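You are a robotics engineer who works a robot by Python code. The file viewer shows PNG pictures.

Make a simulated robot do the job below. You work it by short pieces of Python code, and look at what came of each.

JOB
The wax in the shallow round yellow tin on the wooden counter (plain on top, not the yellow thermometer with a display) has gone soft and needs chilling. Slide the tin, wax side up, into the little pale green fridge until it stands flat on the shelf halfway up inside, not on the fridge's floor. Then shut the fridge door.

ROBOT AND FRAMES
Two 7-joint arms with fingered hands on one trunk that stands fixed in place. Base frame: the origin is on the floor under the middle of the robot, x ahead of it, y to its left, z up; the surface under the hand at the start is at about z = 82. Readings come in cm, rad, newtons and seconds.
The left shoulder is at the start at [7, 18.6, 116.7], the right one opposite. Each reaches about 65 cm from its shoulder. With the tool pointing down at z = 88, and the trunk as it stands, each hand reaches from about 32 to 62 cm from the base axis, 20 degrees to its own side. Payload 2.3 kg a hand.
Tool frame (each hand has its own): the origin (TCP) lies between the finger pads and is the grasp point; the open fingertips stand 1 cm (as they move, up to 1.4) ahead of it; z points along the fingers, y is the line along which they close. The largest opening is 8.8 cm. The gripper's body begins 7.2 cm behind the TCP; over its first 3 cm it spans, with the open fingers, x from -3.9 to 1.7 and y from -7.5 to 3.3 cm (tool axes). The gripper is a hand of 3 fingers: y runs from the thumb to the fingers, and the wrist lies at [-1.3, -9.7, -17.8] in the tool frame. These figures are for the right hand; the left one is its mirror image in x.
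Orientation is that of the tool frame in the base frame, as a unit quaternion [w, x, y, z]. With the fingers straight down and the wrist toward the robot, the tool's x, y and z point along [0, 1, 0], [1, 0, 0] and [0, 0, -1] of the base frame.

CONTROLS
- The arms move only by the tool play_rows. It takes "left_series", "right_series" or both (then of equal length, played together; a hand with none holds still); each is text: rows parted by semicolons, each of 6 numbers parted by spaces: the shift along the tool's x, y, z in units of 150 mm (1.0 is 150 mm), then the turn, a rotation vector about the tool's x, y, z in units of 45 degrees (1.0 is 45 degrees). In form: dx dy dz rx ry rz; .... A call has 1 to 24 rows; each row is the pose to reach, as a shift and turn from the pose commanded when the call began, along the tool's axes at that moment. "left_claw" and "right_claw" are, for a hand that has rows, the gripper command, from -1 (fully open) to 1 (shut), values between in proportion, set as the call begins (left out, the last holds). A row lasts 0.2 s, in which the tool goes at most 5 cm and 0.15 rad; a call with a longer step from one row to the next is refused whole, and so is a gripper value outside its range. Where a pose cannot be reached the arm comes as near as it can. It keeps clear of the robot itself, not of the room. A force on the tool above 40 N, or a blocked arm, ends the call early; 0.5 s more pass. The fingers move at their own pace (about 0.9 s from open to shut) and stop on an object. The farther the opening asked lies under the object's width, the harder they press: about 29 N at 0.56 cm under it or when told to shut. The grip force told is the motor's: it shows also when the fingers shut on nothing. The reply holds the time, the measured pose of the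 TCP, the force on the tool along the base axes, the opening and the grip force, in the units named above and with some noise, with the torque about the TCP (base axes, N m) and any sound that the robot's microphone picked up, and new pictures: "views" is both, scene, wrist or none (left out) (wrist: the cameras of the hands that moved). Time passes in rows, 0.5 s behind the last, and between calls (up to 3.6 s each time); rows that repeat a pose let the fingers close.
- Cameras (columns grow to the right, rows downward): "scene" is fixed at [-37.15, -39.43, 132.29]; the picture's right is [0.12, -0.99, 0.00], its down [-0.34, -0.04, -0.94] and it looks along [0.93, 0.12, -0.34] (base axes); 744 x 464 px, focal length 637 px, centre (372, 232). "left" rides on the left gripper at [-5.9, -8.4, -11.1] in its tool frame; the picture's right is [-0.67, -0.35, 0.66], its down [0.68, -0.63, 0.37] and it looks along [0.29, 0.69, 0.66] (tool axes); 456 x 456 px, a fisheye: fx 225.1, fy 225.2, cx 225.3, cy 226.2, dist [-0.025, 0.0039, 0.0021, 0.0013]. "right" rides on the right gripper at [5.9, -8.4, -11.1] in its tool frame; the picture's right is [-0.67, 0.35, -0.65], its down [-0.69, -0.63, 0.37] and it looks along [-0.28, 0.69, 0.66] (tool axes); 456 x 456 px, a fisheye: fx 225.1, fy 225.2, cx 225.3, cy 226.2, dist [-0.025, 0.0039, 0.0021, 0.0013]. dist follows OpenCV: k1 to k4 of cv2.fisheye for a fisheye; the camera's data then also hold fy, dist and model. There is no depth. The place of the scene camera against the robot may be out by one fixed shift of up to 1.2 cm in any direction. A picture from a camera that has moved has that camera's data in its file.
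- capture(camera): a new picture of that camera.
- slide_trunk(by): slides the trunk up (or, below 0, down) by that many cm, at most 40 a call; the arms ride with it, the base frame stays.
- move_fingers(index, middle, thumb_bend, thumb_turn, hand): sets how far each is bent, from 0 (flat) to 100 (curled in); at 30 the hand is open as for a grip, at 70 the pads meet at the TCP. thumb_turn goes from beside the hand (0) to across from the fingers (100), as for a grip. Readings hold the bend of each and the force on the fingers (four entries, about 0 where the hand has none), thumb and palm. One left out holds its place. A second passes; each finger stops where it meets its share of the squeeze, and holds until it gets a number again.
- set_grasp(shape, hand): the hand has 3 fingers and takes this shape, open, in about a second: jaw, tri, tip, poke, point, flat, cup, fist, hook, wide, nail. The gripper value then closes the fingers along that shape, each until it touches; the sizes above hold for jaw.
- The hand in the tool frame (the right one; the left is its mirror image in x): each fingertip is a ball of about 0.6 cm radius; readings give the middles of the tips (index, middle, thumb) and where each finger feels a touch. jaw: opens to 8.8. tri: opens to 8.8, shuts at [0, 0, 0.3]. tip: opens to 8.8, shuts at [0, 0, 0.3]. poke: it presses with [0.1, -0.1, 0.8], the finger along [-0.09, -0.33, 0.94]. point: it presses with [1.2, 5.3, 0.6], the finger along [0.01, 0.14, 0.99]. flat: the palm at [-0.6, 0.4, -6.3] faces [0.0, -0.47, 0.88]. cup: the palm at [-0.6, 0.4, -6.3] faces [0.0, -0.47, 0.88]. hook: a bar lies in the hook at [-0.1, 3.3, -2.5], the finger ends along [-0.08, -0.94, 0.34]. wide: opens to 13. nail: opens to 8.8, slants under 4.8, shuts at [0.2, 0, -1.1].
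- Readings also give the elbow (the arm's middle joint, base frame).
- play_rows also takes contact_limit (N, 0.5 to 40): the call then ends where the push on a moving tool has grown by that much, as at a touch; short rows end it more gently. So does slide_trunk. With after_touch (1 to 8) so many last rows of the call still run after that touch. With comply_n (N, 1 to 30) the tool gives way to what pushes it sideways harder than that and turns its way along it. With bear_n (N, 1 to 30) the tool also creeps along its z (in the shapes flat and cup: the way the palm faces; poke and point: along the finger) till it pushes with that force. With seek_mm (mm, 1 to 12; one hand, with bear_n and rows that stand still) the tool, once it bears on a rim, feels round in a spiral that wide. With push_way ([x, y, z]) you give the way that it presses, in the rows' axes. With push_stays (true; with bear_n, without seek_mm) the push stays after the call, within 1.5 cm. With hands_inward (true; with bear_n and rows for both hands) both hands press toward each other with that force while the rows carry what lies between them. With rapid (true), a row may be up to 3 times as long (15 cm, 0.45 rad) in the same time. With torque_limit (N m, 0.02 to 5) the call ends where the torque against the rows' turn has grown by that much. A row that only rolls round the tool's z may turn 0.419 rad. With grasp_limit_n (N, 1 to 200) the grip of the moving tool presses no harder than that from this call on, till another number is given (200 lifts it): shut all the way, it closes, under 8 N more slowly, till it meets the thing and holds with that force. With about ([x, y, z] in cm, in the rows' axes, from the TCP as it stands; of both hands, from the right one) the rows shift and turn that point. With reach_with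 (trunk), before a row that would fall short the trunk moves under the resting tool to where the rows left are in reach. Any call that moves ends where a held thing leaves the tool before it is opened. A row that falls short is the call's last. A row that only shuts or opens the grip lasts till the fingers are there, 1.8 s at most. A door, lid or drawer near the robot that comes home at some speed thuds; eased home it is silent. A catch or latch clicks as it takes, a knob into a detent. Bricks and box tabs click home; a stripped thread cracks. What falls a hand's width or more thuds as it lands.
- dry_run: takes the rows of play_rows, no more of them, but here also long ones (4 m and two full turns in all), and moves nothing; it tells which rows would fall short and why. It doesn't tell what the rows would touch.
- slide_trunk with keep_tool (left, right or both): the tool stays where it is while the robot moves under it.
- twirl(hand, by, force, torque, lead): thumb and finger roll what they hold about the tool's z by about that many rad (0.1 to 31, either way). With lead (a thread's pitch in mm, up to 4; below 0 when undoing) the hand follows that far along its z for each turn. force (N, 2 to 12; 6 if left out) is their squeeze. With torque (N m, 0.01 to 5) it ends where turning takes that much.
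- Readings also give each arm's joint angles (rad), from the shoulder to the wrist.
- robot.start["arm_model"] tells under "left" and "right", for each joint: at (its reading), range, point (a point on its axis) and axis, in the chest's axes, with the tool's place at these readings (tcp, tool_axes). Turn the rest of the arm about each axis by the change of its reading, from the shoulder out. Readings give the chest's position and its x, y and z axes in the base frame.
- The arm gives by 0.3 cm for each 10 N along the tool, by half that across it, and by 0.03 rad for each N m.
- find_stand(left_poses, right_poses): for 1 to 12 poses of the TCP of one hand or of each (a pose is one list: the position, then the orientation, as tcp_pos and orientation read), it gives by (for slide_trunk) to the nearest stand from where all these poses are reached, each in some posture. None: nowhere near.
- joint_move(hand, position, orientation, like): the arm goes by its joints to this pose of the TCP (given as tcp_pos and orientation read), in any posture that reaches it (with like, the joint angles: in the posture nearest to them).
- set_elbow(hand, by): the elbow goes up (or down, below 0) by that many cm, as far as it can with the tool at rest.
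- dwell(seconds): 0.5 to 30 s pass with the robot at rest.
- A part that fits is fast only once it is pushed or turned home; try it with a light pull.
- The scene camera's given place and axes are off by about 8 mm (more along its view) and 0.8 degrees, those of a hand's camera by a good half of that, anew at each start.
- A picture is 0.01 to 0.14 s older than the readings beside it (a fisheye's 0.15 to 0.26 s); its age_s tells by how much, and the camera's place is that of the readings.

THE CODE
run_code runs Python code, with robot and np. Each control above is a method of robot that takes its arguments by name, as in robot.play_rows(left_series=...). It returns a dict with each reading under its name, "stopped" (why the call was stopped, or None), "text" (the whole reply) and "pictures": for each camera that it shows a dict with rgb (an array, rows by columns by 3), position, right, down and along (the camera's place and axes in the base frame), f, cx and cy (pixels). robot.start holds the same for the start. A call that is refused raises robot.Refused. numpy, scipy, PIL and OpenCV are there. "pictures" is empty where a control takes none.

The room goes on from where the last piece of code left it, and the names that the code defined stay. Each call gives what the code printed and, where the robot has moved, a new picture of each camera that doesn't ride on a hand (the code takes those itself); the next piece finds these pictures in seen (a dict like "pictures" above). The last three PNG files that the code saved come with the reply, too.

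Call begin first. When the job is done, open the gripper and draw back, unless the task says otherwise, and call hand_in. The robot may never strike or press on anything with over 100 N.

Request:
begin()

```text
The code runs in /workdir/runs/start0.
time_s: 0.0
left_tcp_pos: [32.78, -2.9, 121.14]
left_orientation: [-0.002, 0.707, 0.707, 0.0]
left_ft_force: [-1.3, -0.1, -1.1]
left_wrist_torque: [-0.02, 0.04, -0.03]
left_width: 8.74
left_grasp_force: 0.0
left_shape: jaw
left_bend: [30.0, 30.0, 30.0, 97.0]
left_finger forces: [0.1, 0.2, 0.1, 0.1, 0.1, 0.0]
left_fingertips: [[-0.53, 4.84, 0.19], [0.95, 4.98, 0.38], [0.03, -4.98, 0.07]]
left_joint angles: [2.557, 0.134, 1.538, 1.609, 1.908, 1.571, -1.67]
left_elbow: [19.84, 19.48, 135.64]
right_tcp_pos: [28.04, -38.06, 122.18]
right_orientation: [0.0, 0.707, 0.707, 0.0]
right_ft_force: [-0.5, 0.4, 0.1]
right_wrist_torque: [-0.03, 0.02, -0.04]
right_width: 8.73
right_grasp_force: 0.1
right_shape: jaw
right_bend: [30.0, 30.0, 30.0, 97.0]
right_finger forces: [0.0, 0.0, 0.1, 0.0, 0.0, 0.0]
right_fingertips: [[0.42, 4.88, 0.16], [-0.91, 4.99, 0.34], [-0.02, -5.04, 0.13]]
right_joint angles: [2.967, -0.084, -1.276, 1.669, 0.827, -1.344, -1.382]
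right_elbow: [11.51, -19.05, 139.38]
trunk travel left (down, up): [-72.5, 11.5]
chest position: [0.36, -0.21, 116.73]
chest axes: [[1.0, 0.0004, -0.003], [-0.0004, 1.0, 0.0019], [0.003, -0.0019, 1.0]]
at 0 s; pictures: scene
```

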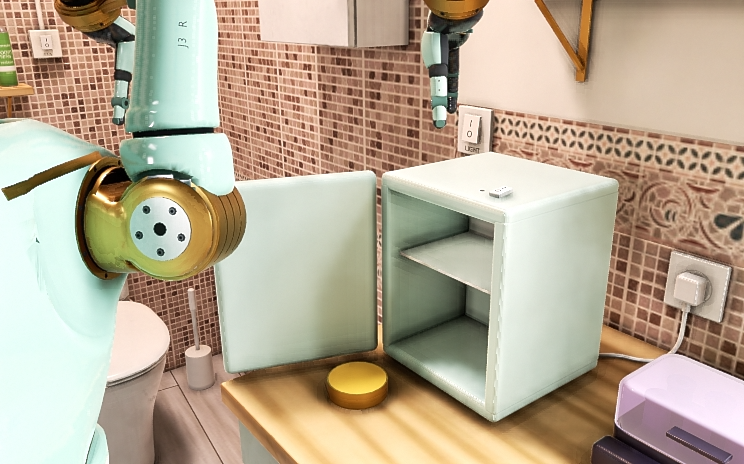

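```python
from PIL import Image
import json
print(robot.start.keys())
print(json.dumps(robot.start['arm_model'],default=str))
def show(r,name,scale=1):
    im=Image.fromarray(np.asarray(r['rgb']).astype(np.uint8))
    if scale!=1: im=im.resize((int(im.width*scale),int(im.height*scale)),Image.LANCZOS)
    im.save(name)
caps={}
for c in ['scene','left','right']:
    r=robot.capture(camera=c)
    p=r['pictures'][c]
    caps[c]=p
    print(c,{k:v for k,v in p.items() if k!='rgb'})
    show(p,c+'.png',2)
```

```text
dict_keys(['stopped', 'text', 'time_s', 'left_tcp_pos', 'left_orientation', 'left_ft_force', 'left_wrist_torque', 'left_width', 'left_grasp_force', 'left_shape', 'left_bend', 'left_finger forces', 'left_fingertips', 'left_joint angles', 'left_elbow', 'right_tcp_pos', 'right_orientation', 'right_ft_force', 'right_wrist_torque', 'right_width', 'right_grasp_force', 'right_shape', 'right_bend', 'right_finger forces', 'right_fingertips', 'right_joint angles', 'right_elbow', 'trunk travel left (down, up)', 'chest position', 'chest axes', 'pictures', 'arm_model'])
{"left": {"at": [2.55743, 0.13422, 1.53781, 1.61007, 1.90677, 1.57062, -1.67045], "range": [[-1.15192, 2.96706], [-0.40143, 2.56563], [-2.56563, 2.56563], [0.03491, 2.51327], [-2.86234, 2.86234], [-2.00713, 2.00713], [-3.00197, 3.00197]], "point": [[6.65, 13.45, -0.03], [6.65, 18.82, -0.05], [10.39, 19.75, 5.64], [19.33, 19.64, 19.12], [21.13, 13.14, 21.46], [22.28, -1.15, 22.37], [25.61, -1.16, 17.99]], "axis": [[0.0, -1.0, 0.0019], [-0.8358, 0.0011, 0.549], [-0.5441, -0.1354, -0.828], [0.8329, 0.0316, -0.5525], [-0.0795, 0.9948, -0.0631], [0.7917, 0.1015, 0.6025], [-0.6058, 0.0022, 0.7956]], "slides": [false, false, false, false, false, false, false], "tcp": [32.05, -2.47, 4.64], "tool_axes": [[-0.0003, 1.0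, -0.003], [1.0, 0.0003, 0.005], [0.005, -0.003, -1.0]]}, "right": {"at": [2.96741, -0.08343, -1.27601, 1.66819, 0.82711, -1.34408, -1.38143], "range": [[-1.15192, 2.96706], [-0.40143, 2.56563], [-2.56563, 2.56563], [0.03491, 2.51327], [-2.86234, 2.86234], [-2.00713, 2.00713], [-3.00197, 3.00197]], "point": [[6.65, -12.99, 0.02], [6.65, -18.37, 0.03], [7.82, -17.78, 6.77], [11.23, -18.61, 22.56], [13.59, -25.1, 24.38], [17.64, -38.85, 23.45], [20.97, -38.86, 19.08]], "axis": [[0.0, -1.0, 0.0019], [0.9854, -0.0003, -0.1704], [0.1698, 0.0853, 0.9818], [0.9388, 0.2891, -0.1874], [0.2819, -0.9573, -0.0646], [-0.7813, -0.19, -0.5945], [0.6059, -0.0027, -0.7955]], "slides": [false, false, false, false, false, false, false], "tcp": [27.42, -37.64, 5.72], "tool_axes": [[0.0002, 1.0, -0.0033], [1.0, -0.0002, 0.0052], [0.0052, -0.0033, -1.0]]}}
scene {'position': array([-37.15, -39.43, 132.29]), 'right': array([ 0.1247, -0.9922,  0.    ]), 'down': array([-0.3398, -0.0427, -0.9395]), 'along': array([ 0.9322,  0.1171, -0.3424]), 'f': 637.4, 'cx': 372.0, 'cy': 232.0, 'age_s': 0.049}
left {'position': array([ 24.3 ,  -8.86, 132.37]), 'right': array([-0.3489, -0.6691, -0.6561]), 'down': array([-0.63  ,  0.6858, -0.3644]), 'along': array([ 0.6938,  0.2862, -0.6608]), 'f': 225.1, 'cx': 225.3, 'cy': 226.2, 'fy': 225.2, 'dist': array([-0.025 ,  0.0039,  0.0021,  0.0013]), 'model': 'fisheye', 'age_s': 0.172}
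right {'position': array([ 19.79, -32.22, 133.3 ]), 'right': array([ 0.3487, -0.6701,  0.6552]), 'down': array([-0.6295, -0.6855, -0.366 ]), 'along': array([ 0.6944, -0.2848, -0.6608]), 'f': 225.1, 'cx': 225.3, 'cy': 226.2, 'fy': 225.2, 'dist': array([-0.025 ,  0.0039,  0.0021,  0.0013]), 'model': 'fisheye', 'age_s': 0.169}
at 0 s; pictures: scene.png, left.png, right.png
```

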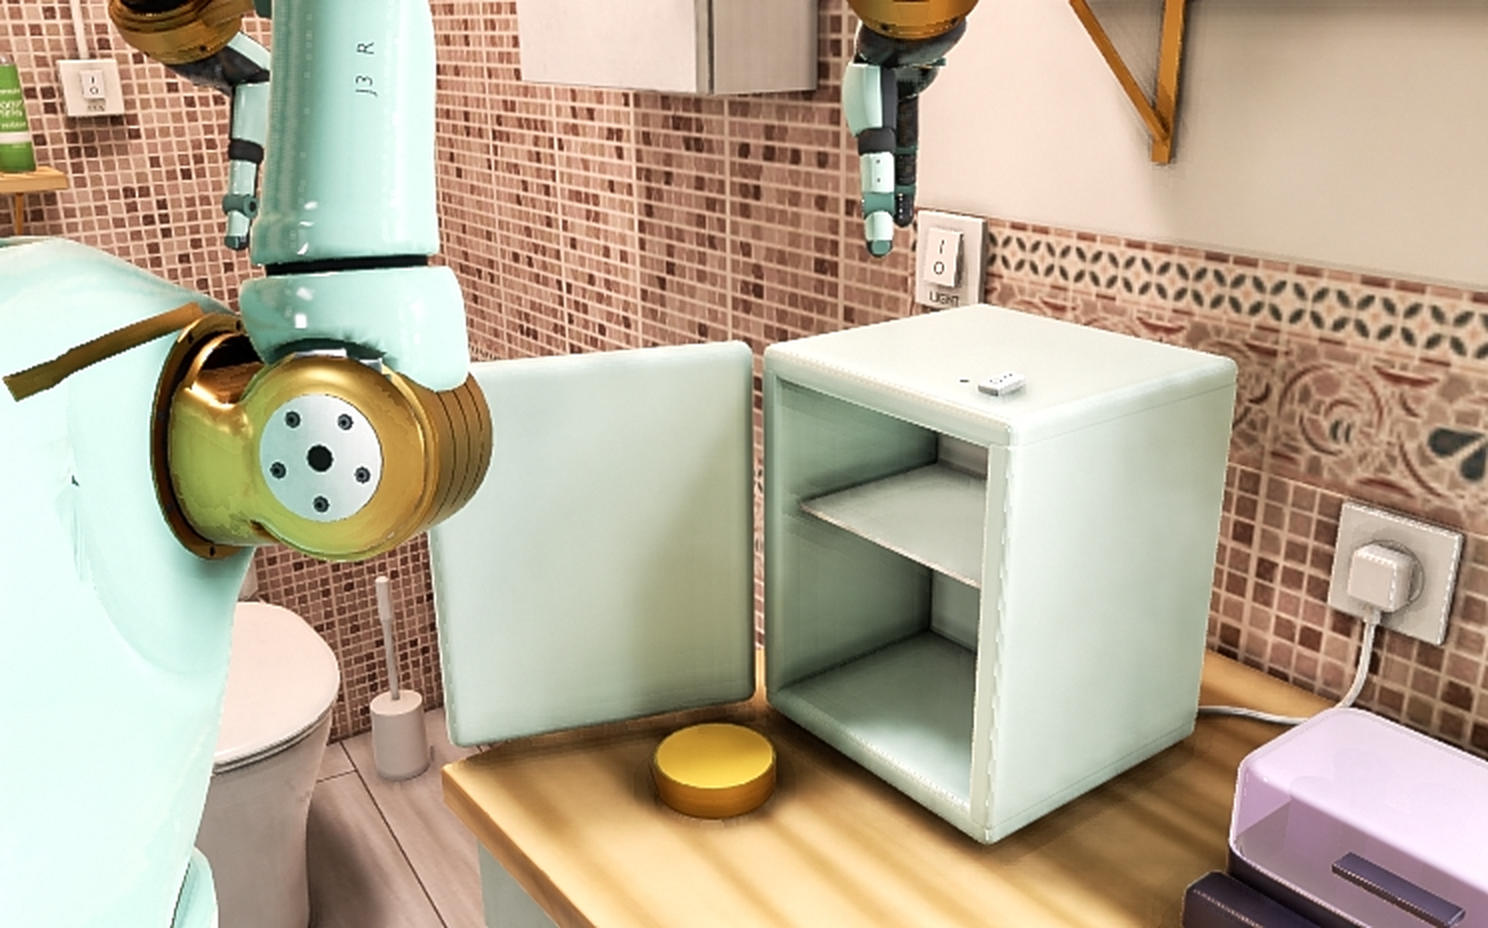

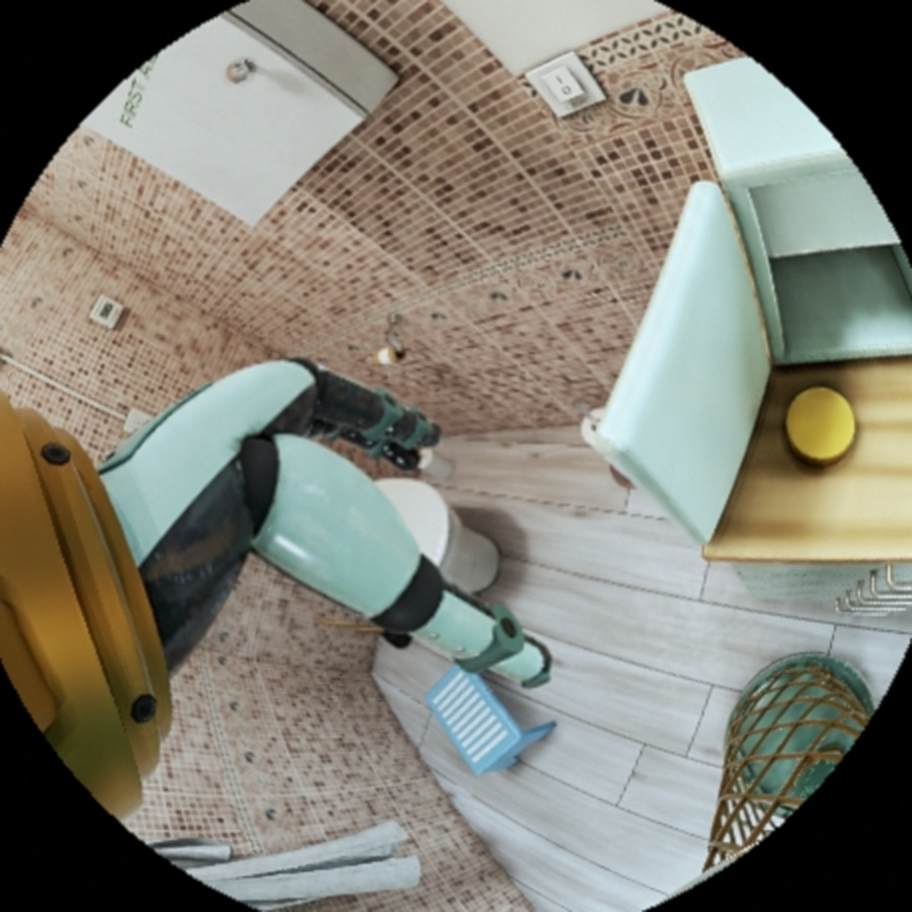

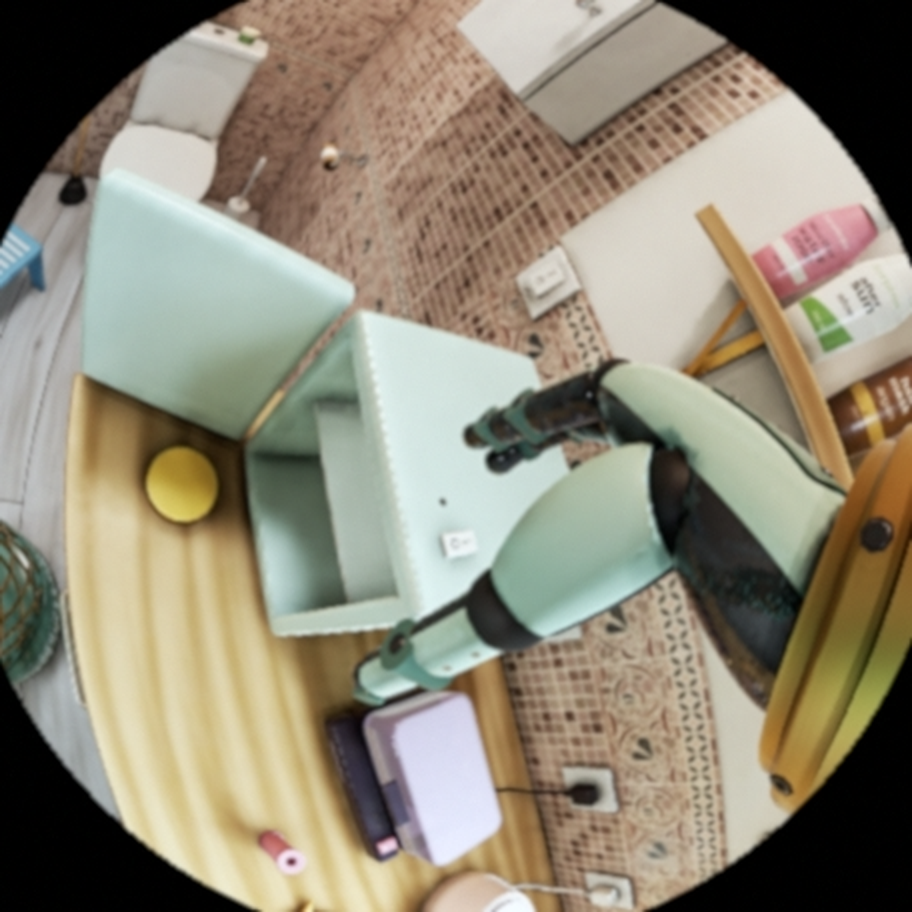

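```python
import cv2
from scipy.spatial.transform import Rotation as Rot
np.set_printoptions(precision=2,suppress=True,linewidth=150)
def ray(p,u,v):
    if p.get('model')=='fisheye':
        K=np.array([[p['f'],0,p['cx']],[0,p['fy'],p['cy']],[0,0,1]])
        x=(u-p['cx'])/p['f']; y=(v-p['cy'])/p['fy']
        td=np.hypot(x,y); k=p['dist']; t=td
        for _ in range(20):
            f=t*(1+k[0]*t**2+k[1]*t**4+k[2]*t**6+k[3]*t**8)-td
            df=1+3*k[0]*t**2+5*k[1]*t**4+7*k[2]*t**6+9*k[3]*t**8
            t-=f/df
        d=np.array([np.sin(t)*x/max(td,1e-9),np.sin(t)*y/max(td,1e-9),np.cos(t)])
    else:
        d=np.array([(u-p['cx'])/p['f'],(v-p['cy'])/p['f'],1])
    w=d[0]*np.array(p['right'])+d[1]*np.array(p['down'])+d[2]*np.array(p['along'])
    return np.array(p['position'],float),w/np.linalg.norm(w)
def proj(p,X):
    X=np.atleast_2d(np.array(X,float))-np.array(p['position'])
    x=X@np.array(p['right']);y=X@np.array(p['down']);z=X@np.array(p['along'])
    if p.get('model')=='fisheye':
        r=np.hypot(x,y);t=np.arctan2(r,z);k=p['dist']
        td=t*(1+k[0]*t**2+k[1]*t**4+k[2]*t**6+k[3]*t**8)
        return np.c_[p['cx']+p['f']*td*x/np.maximum(r,1e-9),p['cy']+p['fy']*td*y/np.maximum(r,1e-9)]
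    return np.c_[p['cx']+p['f']*x/z,p['cy']+p['f']*y/z]
def onz(p,u,v,z):
    o,d=ray(p,u,v); return o+d*(z-o[2])/d[2]
def tri(obs):
    A=np.zeros((3,3));b=np.zeros(3);rs=[]
    for p,u,v in obs:
        o,d=ray(p,u,v);M=np.eye(3)-np.outer(d,d);A+=M;b+=M@o;rs.append((o,M))
    X=np.linalg.solve(A,b)
    return X,[round(float(np.linalg.norm(M@(X-o))),2) for o,M in rs]
S,L,R=caps['scene'],caps['left'],caps['right']
def h(p,u,v,s=2): return (p,(u+.5)/s-.5,(v+.5)/s-.5)
print('tin top',tri([h(S,715,754),h(L,821,423),h(R,182,484)]))
print('counter corner',tri([h(S,443,769),h(L,703,548),h(R,77,375)]))
print('door top hinge',tri([h(S,745,345),h(L,708,185),h(R,350,290)]))
print('door top free',tri([h(L,603,432),h(R,113,175)]))
print('door bottom free',tri([h(S,455,742),h(L,708,542),h(R,86,372)]))
print('fridge top left front',tri([h(S,768,350),h(L,722,172),h(R,360,313)]))
print('fridge bottom right front',tri([h(S,990,842),h(R,275,634)]))
print('fridge bottom left front',tri([h(S,768,702),h(L,775,363),h(R,246,443)]))
print('shelf left front',tri([h(S,802,503),h(L,772,256),h(R,316,403)]))
print('switch',tri([h(S,1002,380),h(R,460,544)]))
print('led',tri([h(S,964,381),h(R,443,501)]))
print('top back left',tri([h(S,980,304),h(L,686,75),h(R,532,358)]))
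for n,(u,v) in dict(trf=(1015,432),trb=(1236,362),tlb=(980,304),tlf=(768,350)).items():
    print(n,onz(*h(S,u,v),111))
for n,(u,v) in dict(brf=(990,842),brb=(1195,735),blf=(768,702),cc=(443,769),ce=(590,926)).items():
    print(n,onz(*h(S,u,v),82))
```

```text
tin top (array([ 37.44, -27.42,  83.61]), [0.59, 0.04, 0.55])
counter corner (array([37.73, -7.7 , 80.99]), [0.7, 0.44, 0.92])
door top hinge (array([ 48.01, -28.25, 110.3 ]), [0.7, 0.29, 0.91])
door top free (array([ 38.32,  -8.41, 111.43]), [0.32, 0.32])
door bottom free (array([37.79, -8.82, 83.07]), [0.55, 0.1, 0.53])
fridge top left front (array([ 47.66, -30.07, 110.09]), [0.57, 0.39, 0.66])
fridge bottom right front (array([ 31.39, -46.13,  82.48]), [0.25, 0.25])
fridge bottom left front (array([ 47.57, -29.92,  82.21]), [0.72, 0.32, 0.98])
shelf left front (array([ 47.14, -32.62,  98.77]), [0.39, 0.2, 0.56])
switch (array([ 37.35, -45.63, 111.05]), [0.09, 0.09])
led (array([ 40.  , -43.48, 110.1 ]), [0.02, 0.02])
top back left (array([ 63.1 , -45.35, 110.26]), [0.5, 0.4, 0.81])
trf [ 27.52 -45.6  111.  ]
trb [ 43.24 -60.33 111.  ]
tlb [ 57.66 -45.21 111.  ]
tlf [ 42.48 -30.96 111.  ]
brf [ 32.18 -46.45  82.  ]
brb [ 46.78 -61.95  82.  ]
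blf [ 47.52 -30.6   82.  ]
cc [35.74 -9.12 82.  ]
ce [ 21.36 -23.08  82.  ]
at 0 s; pictures: none, as the robot has not moved
```

```python
AM=robot.start['arm_model']
state=dict(robot.start)
def upd(r):
    for k,v in r.items():
        if k not in('pictures','text'): state[k]=v
    return r
def q2R(q): return Rot.from_quat([q[1],q[2],q[3],q[0]]).as_matrix()
def R2q(M):
    q=Rot.from_matrix(M).as_quat(); return [float(q[3]),float(q[0]),float(q[1]),float(q[2])]
def fk(hand,q,chest=None):
    m=AM[hand]; 
    c=np.array(state['chest position'] if chest is None else chest,float); C=np.array(state['chest axes']).T
    Rm=np.eye(3);t=np.zeros(3);pts=[];axs=[]
    for i in range(7):
        a=np.array(m['axis'][i]);a/=np.linalg.norm(a);p=np.array(m['point'][i])
        pts.append(c+C@(Rm@p+t));axs.append(C@Rm@a)
        Ri=Rot.from_rotvec(a*(q[i]-m['at'][i])).as_matrix()
        t=Rm@(p-Ri@p)+t;Rm=Rm@Ri
    return c+C@(Rm@np.array(m['tcp'])+t),C@Rm@np.array(m['tool_axes']).T,np.array(pts),np.array(axs)
print(fk('right',state['right_joint angles'])[:3],state['right_tcp_pos'],state['right_elbow'])
def sideR(psi,th):
    psi=np.radians(psi);th=np.radians(th)
    z=np.array([np.cos(psi)*np.cos(th),np.sin(psi)*np.cos(th),-np.sin(th)]);y=np.array([np.sin(psi),-np.cos(psi),0])
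    return np.c_[np.cross(y,z),y,z]
from scipy.optimize import least_squares
def ik(hand,P,M,q0,chest=None,w=0.02):
    rg=np.array(AM[hand]['range']);q0=np.clip(q0,rg[:,0]+1e-3,rg[:,1]-1e-3)
    def f(q):
        p,m,_,_=fk(hand,q,chest)
        return np.r_[p-P,20*Rot.from_matrix(m@M.T).as_rotvec(),w*(q-q0)]
    s=least_squares(f,q0,bounds=(rg[:,0],rg[:,1]),max_nfev=80)
    return s.x,np.linalg.norm(s.fun[:6])
rng=np.random.default_rng(0)
def sols(hand,P,M,chest=None,n=14):
    rg=np.array(AM[hand]['range']);out=[]
    for i in range(n):
        q,e=ik(hand,np.array(P,float),M,rng.uniform(rg[:,0],rg[:,1]),chest)
        if e<0.1: out.append(q)
    return out
for nm,P in [('pick',[37.4,-27.4,83.5]),('place',[44,-42.5,100.2])]:
    for psi in (-15,):
        M=sideR(psi,25)
        print(nm,psi,robot.find_stand(right_poses=[list(P)+R2q(M)])['text'])
        for q in sols('right',P,M):
            pts=fk('right',q)[2]
            print('  ',q,'elbow',pts[3],'wrist',pts[5])
```

```text
(array([ 27.81, -37.84, 122.28]), array([[-0.,  1.,  0.],
       [ 1.,  0., -0.],
       [-0.,  0., -1.]]), array([[  7.02, -13.2 , 116.71],
       [  7.02, -18.58, 116.71],
       [  8.21, -18.  , 123.44],
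       [ 11.67, -18.85, 139.22],
       [ 14.04, -25.34, 141.02],
       [ 18.09, -39.08, 140.04],
       [ 21.41, -39.09, 135.66]])) [28.04, -38.06, 122.18] [11.51, -19.05, 139.38]
pick -15 by: 0.0
   [-0.11  0.34  2.57  1.73 -1.01  1.52 -0.16] elbow [  6.46 -25.02  94.64] wrist [ 23.82 -13.74  89.86]
   [ 1.35  0.09  0.29  1.73 -2.3  -1.68 -1.74] elbow [ 28.83 -19.95 109.56] wrist [ 23.83 -13.73  89.86]
   [ 0.78  0.65  1.28  1.73 -0.08  2.01  0.61] elbow [ 20.26 -30.62 102.27] wrist [ 23.82 -13.74  89.87]
   [ 0.49  0.67  1.66  1.73 -0.37  1.95  0.35] elbow [ 16.38 -31.    99.78] wrist [ 23.82 -13.74  89.87]
   [-0.02  0.45  2.41  1.73 -0.9   1.63 -0.08] elbow [  8.22 -27.06  95.37] wrist [ 23.82 -13.74  89.86]
   [ 1.38 -0.4  -0.17  1.73 -1.9  -1.22 -1.47] elbow [ 27.41  -9.98 110.47] wrist [ 23.83 -13.73  89.86]
   [ 1.28  0.27  0.49  1.73 -2.49 -1.83 -1.9 ] elbow [ 27.79 -23.62 108.25] wrist [ 23.83 -13.73  89.86]
   [ 0.59  0.67  1.53  1.73  2.86 -1.98 -2.71] elbow [ 17.71 -31.02 100.59] wrist [ 23.83 -13.73  89.86]
   [ 0.64  0.67  1.47  1.73 -0.23  1.99  0.48] elbow [ 18.33 -30.99 101.  ] wrist [ 23.82 -13.74  89.87]
   [ 1.38 -0.4  -0.17  1.73  1.24  1.22  1.67] elbow [ 27.41  -9.98 110.48] wrist [ 23.83 -13.74  89.87]
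place -15 by: 0.0
   [2.02 1.17 0.53 2.01 0.26 1.5  0.37] elbow [ 16.87 -39.2  119.24] wrist [ 30.42 -28.84 106.57]
   [ 1.96 -0.15 -0.61  2.01 -2.6  -0.79 -1.31] elbow [ 28.81 -16.35 123.68] wrist [ 30.43 -28.83 106.56]
   [ 1.83 -0.31 -0.78  2.01  0.46  0.69  2.1 ] elbow [ 28.98 -13.22 120.91] wrist [ 30.43 -28.84 106.57]
   [2.13 1.07 0.35 2.01 0.32 1.47 0.49] elbow [ 18.1  -38.24 121.11] wrist [ 30.42 -28.84 106.57]
   [ 0.65  1.29  2.17  2.01  0.01  1.57 -0.09] elbow [ 12.93 -40.06 111.02] wrist [ 30.42 -28.84 106.56]
   [ 1.72 -0.4  -0.93  2.01  0.36  0.62  2.34] elbow [ 28.76 -11.32 118.49] wrist [ 30.43 -28.83 106.57]
   [1.14 1.33 1.6  2.01 0.09 1.56 0.05] elbow [ 13.94 -40.28 113.56] wrist [ 30.42 -28.84 106.57]
   [ 0.7   1.3   2.11  2.01  0.02  1.57 -0.07] elbow [ 13.05 -40.11 111.34] wrist [ 30.42 -28.84 106.56]
   [1.82 1.26 0.8  2.01 0.2  1.53 0.26] elbow [ 15.73 -39.85 117.27] wrist [ 30.42 -28.84 106.57]
at 0 s; pictures: scene
```

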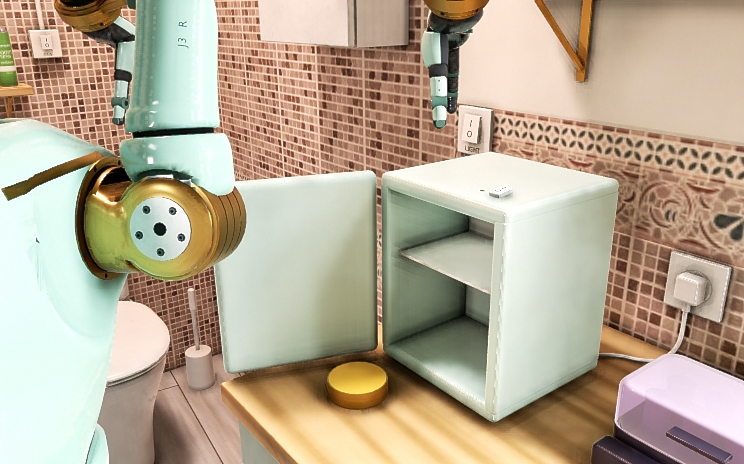

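```python
print('bracket tip',tri([h(S,1160,160),h(R,688,372)]))
print('light switch',tri([h(S,945,255),h(L,565,83),h(R,545,281)]))
print('first aid corner',tri([h(S,697,93),h(L,362,118),h(R,520,95)]))
print('first aid corner2',tri([h(S,815,90),h(L,400,78),h(R,573,144)]))
q0=np.array(state['right_joint angles'])
ch=np.array(state['chest position'])+[0,0,10]
HP=np.array([[0,5,0],[0,-5,0],[-3.9,-7.5,-9],[-3.9,3.3,-9],[5.9,-8.4,-11.1],[-1.3,-9.7,-17.8]])
for P,psi,th in [([42,-33,124],0,25),([38,-40,124],-15,30),([36,-36,120],0,40),([30,-48,122],-30,30),([40,-25,122],20,30)]:
    M=sideR(psi,th)
    for qq in ([1.5,1.2,1.0,2.0,0.1,1.5,0.1],[2.5,0.6,-0.3,2,0.4,1.2,0.5],[2.6,0.1,-0.9,2,0.4,0.8,1.0]):
        q,e=ik('right',np.array(P,float),M,np.array(qq),ch)
        path=[fk('right',q0+(q-q0)*s,ch) for s in np.linspace(0,1,21)]
        T=np.array([p[0] for p in path]);H=np.array([p[0]+HP@p[1].T for p in path]).reshape(-1,3)
        a,b=T[0],T[-1];d=(b-a)/np.linalg.norm(b-a);dev=np.linalg.norm((T-a)-np.outer(np.clip((T-a)@d,0,np.linalg.norm(b-a)),d),axis=1).max()
        print(P,psi,q,round(e,2),'dev',round(dev,1),'min',H.min(0),'max',H.max(0),'elb',path[-1][2][3])
```

```text
bracket tip (array([ 73.65, -60.38, 121.41]), [1.56, 1.56])
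light switch (array([ 84.89, -42.79, 109.94]), [0.65, 0.35, 0.89])
first aid corner (array([ 89.58, -18.2 , 125.23]), [1.56, 0.27, 1.35])
first aid corner2 (array([ 99.61, -28.7 , 124.81]), [1.54, 0.16, 1.6])
[42, -33, 124] 0 [ 1.96  1.39  1.37  2.45  0.52  1.77 -0.27] 0.0 dev 22.6 min [ 18.08 -42.37 104.38] max [ 49.04 -14.59 150.07] elb [ 13.16 -40.64 128.7 ]
[42, -33, 124] 0 [ 2.97  0.37 -0.11  2.45  0.69  1.03  0.71] 0.0 dev 7.3 min [ 18.08 -46.08 119.06] max [ 42.25 -23.3  150.07] elb [ 12.97 -27.09 147.22]
[42, -33, 124] 0 [ 2.88 -0.06 -0.3   2.45  0.5   0.76  1.2 ] 0.0 dev 6.4 min [ 18.08 -45.47 121.09] max [ 42.   -23.3  150.07] elb [ 15.13 -17.94 148.21]
[38, -40, 124] -15 [ 1.97  1.52  1.44  2.4   0.59  1.91 -0.37] 0.0 dev 25.7 min [ 18.08 -44.83 105.57] max [ 49.59 -16.78 150.07] elb [ 10.32 -41.31 127.78]
[38, -40, 124] -15 [ 2.97  0.1  -0.4   2.4   0.83  0.75  0.79] 0.0 dev 2.0 min [ 18.08 -46.76 121.97] max [ 39.29 -26.47 150.07] elb [ 13.05 -21.67 148.68]
[38, -40, 124] -15 [ 2.85 -0.14 -0.53  2.4   0.64  0.56  1.14] 0.0 dev 2.5 min [ 18.08 -46.27 122.35] max [ 39.29 -26.47 150.07] elb [ 15.51 -16.53 147.97]
[36, -36, 120] 0 [ 0.81  1.69  2.57  2.51  0.8   1.68 -0.49] 0.93 dev 35.6 min [ 18.08 -41.73  98.59] max [ 44.76  -4.8  150.07] elb [  7.26 -41.44 129.15]
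[36, -36, 120] 0 [ 2.72 -0.33 -0.73  2.51 -0.3   0.52  1.88] 0.93 dev 8.2 min [ 18.08 -48.53 120.11] max [ 36.66 -26.73 150.07] elb [ 17.59 -12.65 146.24]
[36, -36, 120] 0 [ 2.68 -0.38 -0.78  2.51 -0.4   0.54  2.  ] 0.93 dev 8.8 min [ 18.08 -49.3  120.11] max [ 36.66 -26.73 150.07] elb [ 18.32 -11.68 145.5 ]
[30, -48, 122] -30 [ 1.81  1.88  1.56  2.45  0.49  1.87 -0.41] 0.0 dev 33.8 min [ 18.08 -52.33 102.68] max [ 47.58 -18.82 150.07] elb [  2.42 -41.08 125.55]
[30, -48, 122] -30 [ 2.97  0.21 -0.72  2.45  0.66  0.83  0.92] 0.0 dev 2.2 min [ 18.08 -52.79 120.01] max [ 34.01 -31.57 150.07] elb [ 12.56 -24.87 148.12]
[30, -48, 122] -30 [ 2.83  0.07 -0.79  2.45  0.54  0.71  1.17] 0.0 dev 2.0 min [ 18.08 -52.84 120.05] max [ 33.49 -31.57 150.07] elb [ 15.51 -21.77 147.83]
[40, -25, 122] 20 [ 0.95  1.19  2.57  2.51  0.63  1.81 -0.7 ] 2.43 dev 32.3 min [ 18.08 -41.73  98.92] max [ 47.38   1.54 150.07] elb [ 16.   -39.35 122.65]
[40, -25, 122] 20 [ 2.88 -0.4  -0.41  2.51 -0.31  0.61  1.91] 2.42 dev 7.8 min [ 18.08 -45.11 122.37] max [ 43.59 -19.89 150.07] elb [ 14.6  -10.47 146.84]
[40, -25, 122] 20 [ 2.88 -0.4  -0.41  2.51 -0.31  0.61  1.91] 2.42 dev 7.8 min [ 18.08 -45.11 122.37] max [ 43.59 -19.89 150.07] elb [ 14.6  -10.47 146.84]
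at 0 s; pictures: none, as the robot has not moved
```

```python
def brief(r=None,hand='right'):
    s=state
    M=q2R(s[hand+'_orientation']);z=M[:,2]
    print('t',s['time_s'],'stop',s['stopped'],'P',s[hand+'_tcp_pos'],'psi %.1f th %.1f roll %.1f'%(np.degrees(np.arctan2(z[1],z[0])),np.degrees(-np.arcsin(z[2])),np.degrees(np.arcsin(M[2,1]))),'F',s[hand+'_ft_force'],'w',s[hand+'_width'],'g',s[hand+'_grasp_force'],'\n   q',s[hand+'_joint angles'],'elb',s[hand+'_elbow'],'chest',s['chest position'])
upd(robot.slide_trunk(by=9));brief()
M=sideR(-15,30)
r=upd(robot.joint_move(hand='right',position=[38,-40,123],orientation=R2q(M),like=[2.9,0.15,-0.4,2.4,0.8,0.75,0.8]));print(r['text']);brief()
def cap(c,scale=2,name=None):
    p=robot.capture(camera=c)['pictures'][c];show(p,name or c+'.png',scale);return p
R1=cap('right');L1=cap('left')
```

```text
t 1.6 stop None P [28.17, -38.2, 131.11] psi 135.0 th 89.8 roll -0.2 F [-1.0, -0.6, -0.9] w 8.74 g 0.0 
   q [2.967, -0.082, -1.274, 1.667, 0.827, -1.344, -1.381] elb [11.61, -18.84, 148.09] chest [0.29, -0.23, 125.62]
time_s: 5.0
left_tcp_pos: [32.84, -2.88, 130.12]
left_orientation: [-0.002, 0.707, 0.707, 0.0]
left_ft_force: [-0.7, 0.1, -0.4]
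left_wrist_torque: [-0.01, 0.02, -0.02]
left_width: 8.74
left_grasp_force: 0.1
left_shape: jaw
left_bend: [30.0, 30.0, 30.0, 97.0]
left_finger forces: [0.0, 0.1, 0.0, 0.1, 0.1, 0.1]
left_fingertips: [[-0.53, 4.84, 0.19], [0.95, 4.98, 0.38], [0.03, -4.98, 0.07]]
left_joint angles: [2.555, 0.133, 1.543, 1.611, 1.906, 1.576, -1.667]
left_elbow: [19.71, 19.3, 144.89]
right_tcp_pos: [38.02, -39.92, 123.03]
right_orientation: [0.064, 0.86, -0.113, 0.494]
right_ft_force: [-0.1, 0.2, -0.3]
right_wrist_torque: [0.01, 0.01, -0.01]
right_width: 8.76
right_grasp_force: 0.0
right_shape: jaw
right_bend: [30.0, 30.0, 30.0, 97.0]
right_finger forces: [0.0, 0.0, 0.1, 0.0, 0.0, 0.0]
right_fingertips: [[0.42, 4.88, 0.16], [-0.91, 4.99, 0.34], [-0.02, -5.04, 0.13]]
right_joint angles: [2.976, 0.059, -0.412, 2.421, 0.817, 0.723, 0.822]
right_elbow: [13.01, -20.96, 147.81]
trunk travel left (down, up): [-81.5, 2.5]
chest position: [0.38, -0.1, 125.75]
chest axes: [[1.0, 0.0, -0.0033], [0.0, 1.0, 0.0015], [0.0033, -0.0015, 1.0]]
t 5.0 stop None P [38.02, -39.92, 123.03] psi -14.9 th 30.3 roll -0.1 F [-0.1, 0.2, -0.3] w 8.76 g 0.0 
   q [2.976, 0.059, -0.412, 2.421, 0.817, 0.723, 0.822] elb [13.01, -20.96, 147.81] chest [0.38, -0.1, 125.75]
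at 5 s; pictures: scene, right.png, left.png
```

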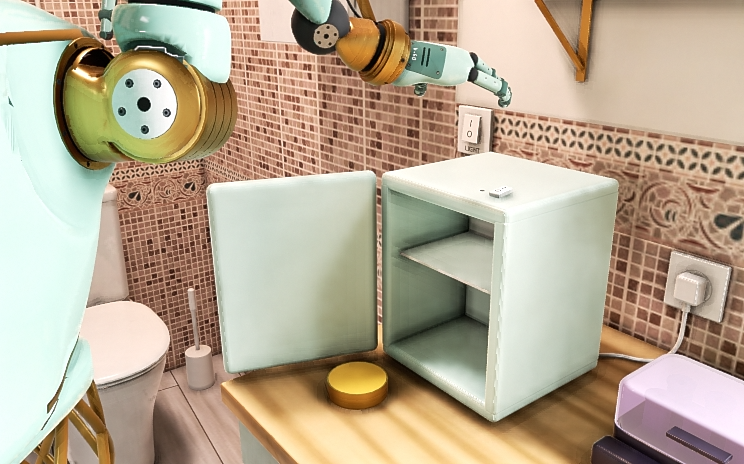

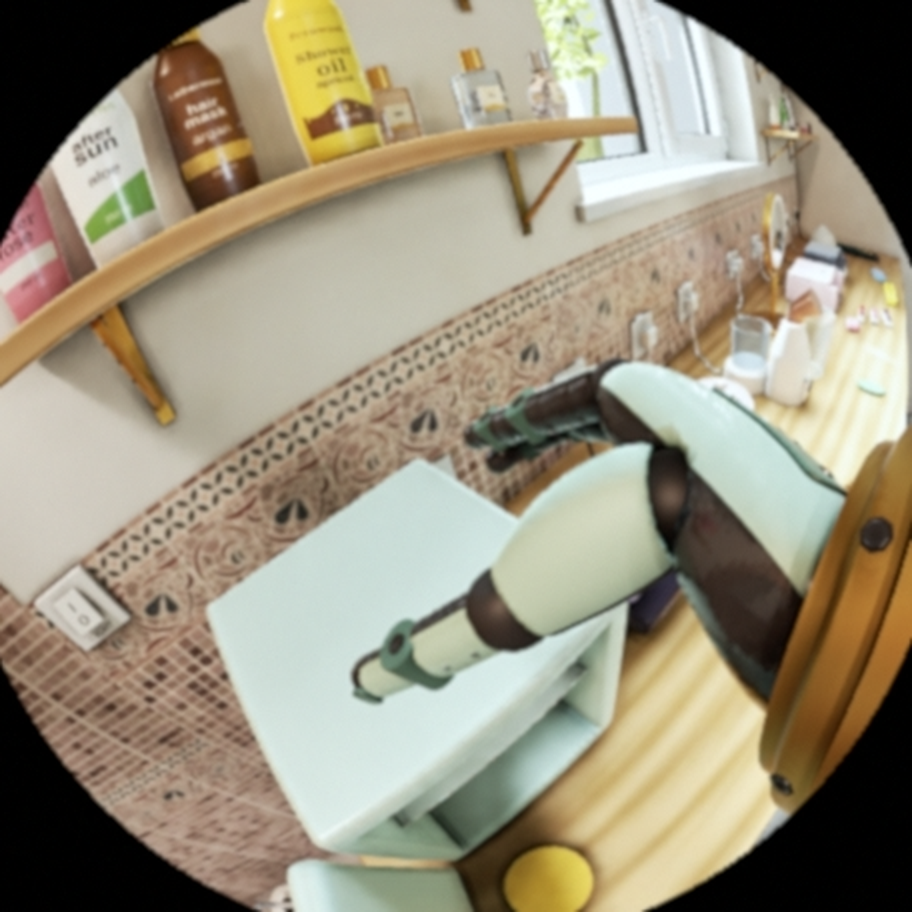

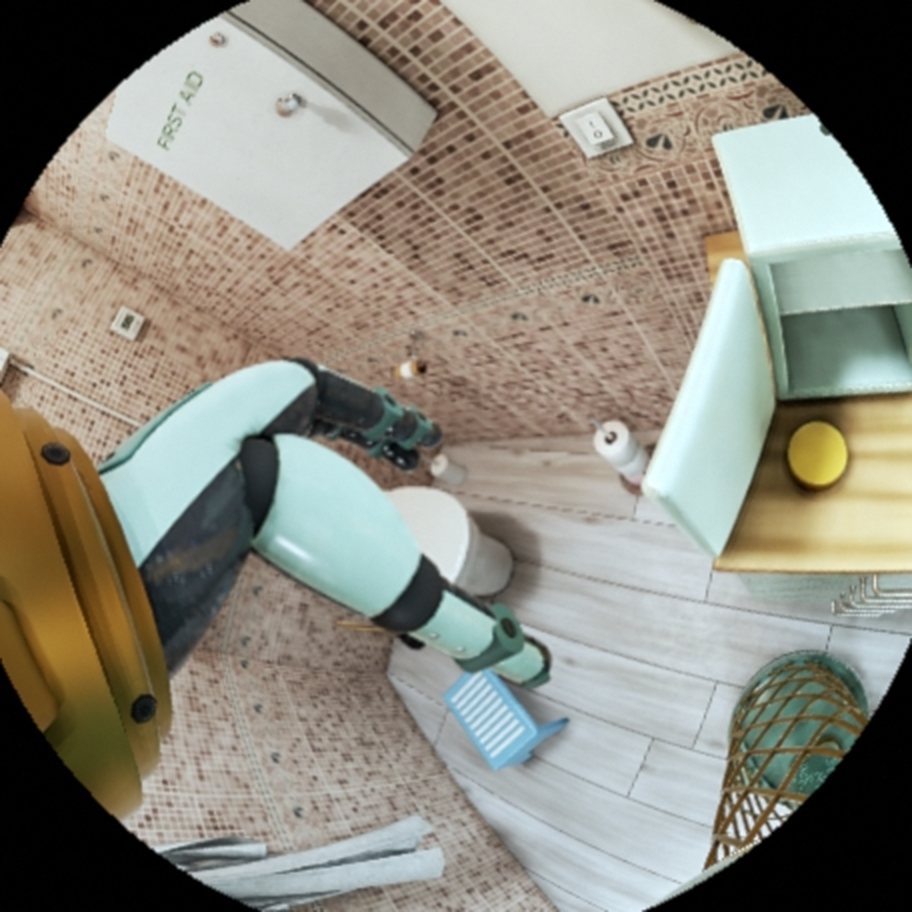

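```python
def swivel(hand,q,chest=None):
    pts=fk(hand,q,chest)[2];s,e,w=pts[1],pts[3],pts[5]
    d=(w-s)/np.linalg.norm(w-s);up=np.array([0,0,1.])-d*d[2];up/=np.linalg.norm(up)
    out=np.cross(d,up)*(1 if hand=='right' else -1)
    return np.degrees(np.arctan2((e-s)@out,(e-s)@up))
def iks(hand,P,M,q0,sw,chest=None):
    rg=np.array(AM[hand]['range']);q0=np.clip(q0,rg[:,0]+1e-3,rg[:,1]-1e-3)
    def f(q):
        p,m,_,_=fk(hand,q,chest)
        return np.r_[p-P,20*Rot.from_matrix(m@M.T).as_rotvec(),0.02*(swivel(hand,q,chest)-sw)]
    s=least_squares(f,q0,bounds=(rg[:,0],rg[:,1]),max_nfev=80)
    return s.x,np.linalg.norm(s.fun[:6])
q=np.array(state['right_joint angles']);print(swivel('right',q))
P=np.array([40,-39,120.]);M=sideR(-15,25)
for sw in range(0,140,15):
    q,e=iks('right',P,M,q,sw);print(sw,q,round(e,2),round(swivel('right',q)),fk('right',q)[2][3])
for nm,P,psi,chz in [('above',[38,-30,113],-15,126),('front',[37,-33,101],-15,126),('place',[44,-42.5,100.2],-15,126),('pick',[37.4,-27.4,83.5],-15,120),('pick',[37.4,-27.4,83.5],0,120),('pick',[37.4,-27.4,83.5],0,126)]:
    for sw in (70,100,130):
        q,e=iks('right',np.array(P,float),sideR(psi,25),np.array([1,1,1.5,2,0,1.5,0]),sw,[0.3,-0.1,chz]);print(nm,psi,chz,sw,q,round(e,2),fk('right',q,[0.3,-0.1,chz])[2][3])
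```

```text
-0.8042458536871308
0 [ 2.74  0.14 -0.31  2.39  0.72  0.97  1.07] 0.0 0 [ 17.92 -22.33 145.61]
15 [ 2.8   0.37 -0.21  2.39  0.75  1.13  0.85] 0.0 15 [ 16.26 -27.09 144.94]
30 [ 2.84  0.6  -0.12  2.39  0.74  1.31  0.66] 0.0 30 [ 14.74 -31.55 143.  ]
45 [ 2.86  0.83 -0.01  2.39  0.7   1.47  0.47] 0.0 45 [ 13.48 -35.39 139.9 ]
60 [2.84 1.07 0.12 2.39 0.62 1.62 0.27] 0.0 60 [ 12.57 -38.36 135.86]
75 [2.69 1.29 0.38 2.39 0.52 1.76 0.06] 0.0 75 [ 12.05 -40.24 131.15]
90 [ 1.69  1.45  1.49  2.39  0.39  1.87 -0.17] 0.0 90 [ 11.98 -40.92 126.11]
105 [ 0.68  1.37  2.57  2.39  0.27  1.93 -0.36] 0.01 101 [ 12.22 -40.62 122.38]
120 [ 0.68  1.36  2.57  2.38  0.27  1.94 -0.36] 0.05 101 [ 12.29 -40.59 122.31]
135 [ 0.68  1.36  2.57  2.38  0.27  1.94 -0.36] 0.08 101 [ 12.36 -40.56 122.25]
above -15 126 70 [2.08 0.72 0.59 2.48 0.75 2.01 0.85] 0.04 [ 23.63 -32.62 133.07]
above -15 126 100 [2.08 0.73 0.6  2.48 0.75 2.01 0.84] 0.12 [ 23.53 -32.78 133.  ]
above -15 126 130 [2.08 0.74 0.6  2.48 0.74 2.01 0.83] 0.19 [ 23.42 -32.94 132.92]
front -15 126 70 [1.29 0.95 0.9  2.16 0.11 2.01 0.69] 0.06 [ 20.79 -35.97 120.42]
front -15 126 100 [ 0.38  1.01  1.98  2.16 -0.37  1.94  0.11] 0.0 [ 12.9  -36.78 113.41]
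front -15 126 130 [-0.07  0.77  2.57  2.16 -0.65  1.75 -0.24] 0.01 [  7.66 -33.51 108.61]
place -15 126 70 [ 1.04  1.14  1.37  1.72 -0.04  1.46  0.36] 0.0 [ 16.67 -38.34 119.69]
place -15 126 100 [ 0.26  1.01  2.42  1.72 -0.31  1.39 -0.05] 0.0 [ 12.08 -37.05 113.45]
place -15 126 130 [ 0.18  0.95  2.57  1.72 -0.36  1.36 -0.13] 0.05 [ 11.38 -36.28 112.14]
pick -15 120 70 [0.94 0.47 0.91 1.54 0.22 1.89 0.91] 0.0 [ 23.25 -27.19 106.31]
pick -15 120 100 [ 0.56  0.6   1.5   1.54 -0.27  1.88  0.52] 0.0 [ 17.58 -29.42 102.78]
pick -15 120 130 [ 0.16  0.52  2.1   1.54 -0.71  1.7   0.18] 0.0 [ 11.46 -28.04  99.57]
pick 0 120 70 [ 0.8   0.69  1.04  1.66 -0.25  1.77  0.7 ] 0.0 [ 19.63 -31.56 105.96]
pick 0 120 100 [ 0.31  0.76  1.74  1.66 -0.63  1.6   0.34] 0.0 [ 12.81 -32.59 102.81]
pick 0 120 130 [-0.11  0.58  2.38  1.66 -0.94  1.32  0.06] 0.0 [  6.41 -29.73  99.94]
pick 0 126 70 [ 0.62  0.52  1.11  1.22 -0.28  1.58  0.8 ] 0.0 [ 18.18 -27.96 108.31]
pick 0 126 100 [ 0.28  0.56  1.72  1.22 -0.68  1.44  0.53] 0.0 [ 13.04 -28.73 106.33]
pick 0 126 130 [-0.01  0.44  2.3   1.22 -1.06  1.2   0.32] 0.0 [  8.22 -26.64 104.53]
at 5 s; pictures: none, as the robot has not moved
```

```python
from scipy.spatial.transform import Slerp
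def pose(hand='right'): return np.array(state[hand+'_tcp_pos'],float),q2R(state[hand+'_orientation'])
def mkrows(way,hand='right',step=2.5,ang=0.1,start=None):
    P0,M0=start or pose(hand);rows=[];Pa,Ma=P0,M0
    for Pb,Mb in way:
        Pb=np.array(Pb,float);Mb=Ma if Mb is None else Mb
        rv=Rot.from_matrix(Ma.T@Mb).as_rotvec()
        n=max(1,int(np.ceil(max(np.linalg.norm(Pb-Pa)/step,np.linalg.norm(rv)/ang))))
        for i in range(1,n+1):
            P=Pa+(Pb-Pa)*i/n;M=Ma@Rot.from_rotvec(rv*i/n).as_matrix()
            rows.append(np.r_[M0.T@(P-P0)/15,Rot.from_matrix(M0.T@M).as_rotvec()/(np.pi/4)])
        Pa,Ma=Pb,Mb
    return rows
def txt(rows): return '; '.join(' '.join('%.5f'%v for v in r) for r in rows)
def go(way,hand='right',step=2.5,ang=0.1,dry=False,hold=0,**kw):
    rows=mkrows(way,hand,step,ang);rows+=[rows[-1]]*hold
    assert len(rows)<=24,len(rows)
    if dry:
        r=robot.dry_run(**{hand+'_series':txt(rows)});print(r['text']);return r
    r=upd(robot.play_rows(**{hand+'_series':txt(rows)},**kw));brief(hand=hand)
    for l in r['text'].split('\n'):
        if not l.startswith(('left_','right_','time_s','trunk travel','chest')): print('   >',l)
    return r
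P=np.array([40,-39,121.]);M=sideR(-15,25)
go([(P,M)])
for sw in (20,40,60,75,84,92):
    q,e=iks('right',P,M,np.array(state['right_joint angles']),sw)
    upd(robot.joint_move(hand='right',position=list(P),orientation=R2q(M),like=[float(v) for v in q]));brief();print(q,swivel('right',state['right_joint angles']))
```

```text
t 6.6 stop None P [40.22, -39.25, 120.91] psi -15.0 th 24.7 roll -0.3 F [-0.1, 0.8, 0.2] w 8.76 g 0.0 
   q [2.8, 0.141, -0.305, 2.402, 0.749, 0.958, 1.019] elb [16.66, -22.42, 146.18] chest [0.56, -0.15, 125.69]
   > right joints allow a turn about the tool's z of: [0.873, -5.585]
t 7.7 stop None P [40.04, -38.91, 120.98] psi -14.9 th 25.2 roll -0.1 F [-0.8, -0.5, -0.5] w 8.76 g 0.1 
   q [2.873, 0.398, -0.185, 2.403, 0.794, 1.152, 0.766] elb [14.71, -28.13, 145.45] chest [0.36, -0.32, 125.62]
[ 2.87  0.43 -0.19  2.39  0.78  1.16  0.75] 18.657229405195384
t 8.8 stop None P [40.04, -38.94, 120.99] psi -15.0 th 25.2 roll -0.1 F [0.0, 0.4, -0.6] w 8.76 g 0.1 
   q [2.918, 0.714, -0.056, 2.403, 0.768, 1.391, 0.515] elb [12.86, -33.4, 141.93] chest [0.37, -0.3, 125.63]
[ 2.91  0.73 -0.04  2.38  0.76  1.4   0.5 ] 38.87514598174827
t 10.0 stop None P [40.05, -38.94, 121.02] psi -14.9 th 25.3 roll 0.1 F [1.2, 0.4, -1.0] w 8.76 g 0.0 
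   q [2.89, 1.065, 0.14, 2.405, 0.667, 1.644, 0.234] elb [11.85, -38.47, 136.46] chest [0.35, -0.36, 125.65]
[2.89 1.05 0.13 2.39 0.67 1.62 0.25] 61.327516996818346
t 11.0 stop None P [40.16, -39.03, 121.0] psi -14.8 th 24.8 roll -0.3 F [-0.4, -0.3, 0.4] w 8.76 g 0.2 
   q [2.773, 1.255, 0.351, 2.405, 0.588, 1.77, 0.066] elb [11.89, -40.06, 132.31] chest [0.4, -0.28, 125.5]
[2.73 1.27 0.39 2.39 0.57 1.77 0.04] 73.97423551216758
t 12.7 stop None P [40.06, -38.99, 120.96] psi -14.9 th 25.1 roll -0.3 F [0.0, -0.3, 0.7] w 8.76 g 0.1 
   q [2.487, 1.384, 0.705, 2.407, 0.517, 1.854, -0.073] elb [11.75, -41.08, 128.96] chest [0.41, -0.25, 125.46]
[ 2.43  1.39  0.75  2.39  0.5   1.84 -0.09] 83.40084722983694
t 14.7 stop None P [40.02, -39.06, 121.05] psi -14.7 th 25.1 roll 0.0 F [0.1, 0.0, 0.2] w 8.76 g 0.1 
   q [1.883, 1.447, 1.349, 2.41, 0.442, 1.902, -0.185] elb [11.72, -40.56, 126.89] chest [0.44, -0.34, 125.81]
[ 1.66  1.45  1.58  2.39  0.42  1.9  -0.22] 90.26111775000211
at 15 s; pictures: scene
```

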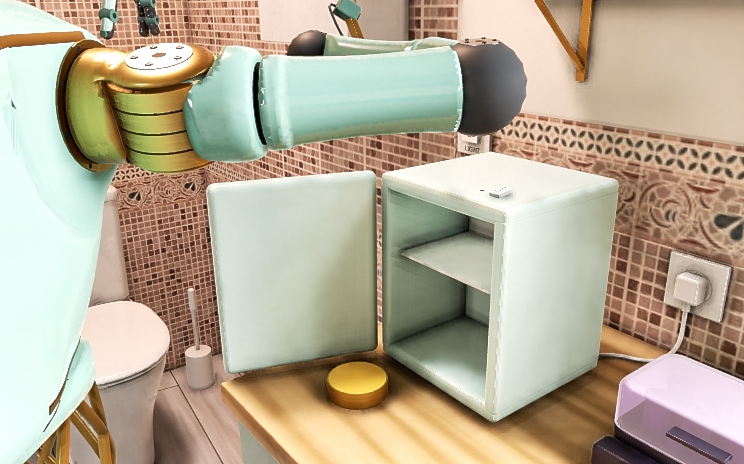

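```python
q=np.array(state['right_joint angles'])
for chz in (125.8,128):
  for P,psi,th in [([40,-36,116],-5,25),([38,-32,114],0,25),([37,-31,113],5,25),([36,-31,108],5,25),([36,-31,108],10,25),([35,-31,102],5,25),([35,-31,96],5,25),([34,-29,92],0,25)]:
    for sw in (90,115):
        qq,e=iks('right',np.array(P,float),sideR(psi,th),np.array([0.6,1.2,2,2.3,0,1.8,0]),sw,[0.4,-0.3,chz]);print(chz,P,psi,sw,qq,round(e,2),fk('right',qq,[0.4,-0.3,chz])[2][3])
go([([39,-33,115],sideR(-5,25)),([37.5,-31,110],sideR(0,25)),([35.5,-31,102],sideR(0,25))],dry=True)
```

```text
125.8 [40, -36, 116] -5 90 [ 0.72  1.47  2.25  2.49  0.18  1.74 -0.16] 0.0 [ 10.76 -41.27 123.68]
125.8 [40, -36, 116] -5 115 [ 0.43  1.43  2.57  2.48  0.15  1.76 -0.23] 0.07 [ 10.68 -41.13 122.44]
125.8 [38, -32, 114] 0 90 [ 0.8   1.33  2.02  2.51  0.01  1.85 -0.13] 2.24 [ 13.04 -40.41 121.27]
125.8 [38, -32, 114] 0 115 [ 0.31  1.2   2.57  2.51 -0.09  1.84 -0.35] 2.24 [ 11.79 -39.51 117.28]
125.8 [37, -31, 113] 5 90 [ 0.3   1.34  2.39  2.51 -0.17  1.69 -0.17] 3.32 [ 10.65 -40.55 119.69]
125.8 [37, -31, 113] 5 115 [ 0.15  1.27  2.57  2.51 -0.2   1.68 -0.25] 3.32 [ 10.13 -40.16 118.18]
125.8 [36, -31, 108] 5 90 [-0.15  1.28  2.57  2.51 -0.43  1.62 -0.1 ] 1.21 [  7.8  -40.23 117.8 ]
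125.8 [36, -31, 108] 5 115 [-0.14  1.27  2.57  2.51 -0.44  1.63 -0.11] 1.22 [  7.8  -40.11 117.49]
125.8 [36, -31, 108] 10 90 [-0.22  1.45  2.57  2.51 -0.43  1.5   0.06] 1.19 [  8.06 -41.23 121.45]
125.8 [36, -31, 108] 10 115 [-0.21  1.44  2.57  2.51 -0.43  1.51  0.04] 1.21 [  8.01 -41.16 121.09]
125.8 [35, -31, 102] 5 90 [-0.27  1.18  2.49  2.38 -0.62  1.54 -0.01] 0.0 [  6.13 -39.23 115.5 ]
125.8 [35, -31, 102] 5 115 [-0.33  1.13  2.57  2.38 -0.64  1.52 -0.06] 0.09 [  5.38 -38.81 114.8 ]
125.8 [35, -31, 96] 5 90 [-0.17  1.05  2.29  2.1  -0.75  1.45  0.12] 0.0 [  6.37 -37.6  112.72]
125.8 [35, -31, 96] 5 115 [-0.37  0.92  2.57  2.1  -0.82  1.32 -0.01] 0.05 [  3.51 -36.03 111.1 ]
125.8 [34, -29, 92] 0 90 [ 0.28  0.93  1.67  1.91 -0.64  1.72  0.37] 0.0 [ 11.63 -35.55 110.83]
125.8 [34, -29, 92] 0 115 [-0.19  0.78  2.31  1.91 -0.89  1.47  0.1 ] 0.0 [  5.19 -33.59 108.36]
128 [40, -36, 116] -5 90 [ 0.48  1.43  2.38  2.46  0.07  1.72 -0.14] 0.0 [ 10.7  -41.12 124.57]
128 [40, -36, 116] -5 115 [ 0.32  1.39  2.57  2.46  0.05  1.73 -0.19] 0.07 [ 10.54 -40.96 123.54]
128 [38, -32, 114] 0 90 [ 0.57  1.33  2.11  2.51 -0.12  1.81 -0.1 ] 1.39 [ 12.02 -40.41 122.37]
128 [38, -32, 114] 0 115 [ 0.17  1.21  2.57  2.51 -0.2   1.79 -0.28] 1.39 [ 10.53 -39.61 119.13]
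128 [37, -31, 113] 5 90 [ 0.11  1.32  2.46  2.51 -0.29  1.66 -0.13] 2.21 [  9.59 -40.46 121.07]
128 [37, -31, 113] 5 115 [ 0.02  1.27  2.57  2.51 -0.31  1.65 -0.19] 2.21 [  9.14 -40.16 120.04]
128 [36, -31, 108] 5 90 [-0.19  1.26  2.55  2.5  -0.47  1.61 -0.08] 0.0 [  7.36 -40.09 119.59]
128 [36, -31, 108] 5 115 [-0.2   1.25  2.57  2.5  -0.47  1.61 -0.1 ] 0.1 [  7.23 -39.93 119.21]
128 [36, -31, 108] 10 90 [-0.26  1.4   2.57  2.5  -0.47  1.51  0.03] 0.06 [  7.55 -40.98 122.4 ]
128 [36, -31, 108] 10 115 [-0.26  1.38  2.57  2.5  -0.47  1.51  0.02] 0.16 [  7.5  -40.9  122.09]
128 [35, -31, 102] 5 90 [-0.23  1.13  2.41  2.28 -0.68  1.51  0.03] 0.0 [  6.17 -38.69 116.68]
128 [35, -31, 102] 5 115 [-0.35  1.05  2.57  2.28 -0.71  1.45 -0.05] 0.08 [  4.58 -37.87 115.55]
128 [35, -31, 96] 5 90 [-0.13  1.    2.23  1.98 -0.79  1.42  0.18] 0.0 [  6.57 -36.86 113.9 ]
128 [35, -31, 96] 5 115 [-0.36  0.84  2.57  1.98 -0.88  1.25  0.03] 0.04 [  3.11 -34.86 112.12]
128 [34, -29, 92] 0 90 [ 0.27  0.87  1.66  1.78 -0.66  1.68  0.42] 0.0 [ 11.63 -34.58 112.  ]
128 [34, -29, 92] 0 115 [-0.17  0.74  2.27  1.78 -0.91  1.43  0.17] 0.0 [  5.51 -32.73 109.83]
right hand would fall short: row 3, 4, 5, 6, 7, 8, 9, 10 (row 3: joint 4 at its end (1 is at the shoulder); short by 1.1 cm and 0.017 rad; another posture of the arm reaches the last pose; with reach_with the robot looks for a place from which the rows are in reach)
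right fingertips at the last pose, as now bent (base frame): [[35.9, -35.8, 102.3], [35.4, -35.9, 101.0], [35.7, -25.9, 101.9]]
at 15 s; pictures: scene
```

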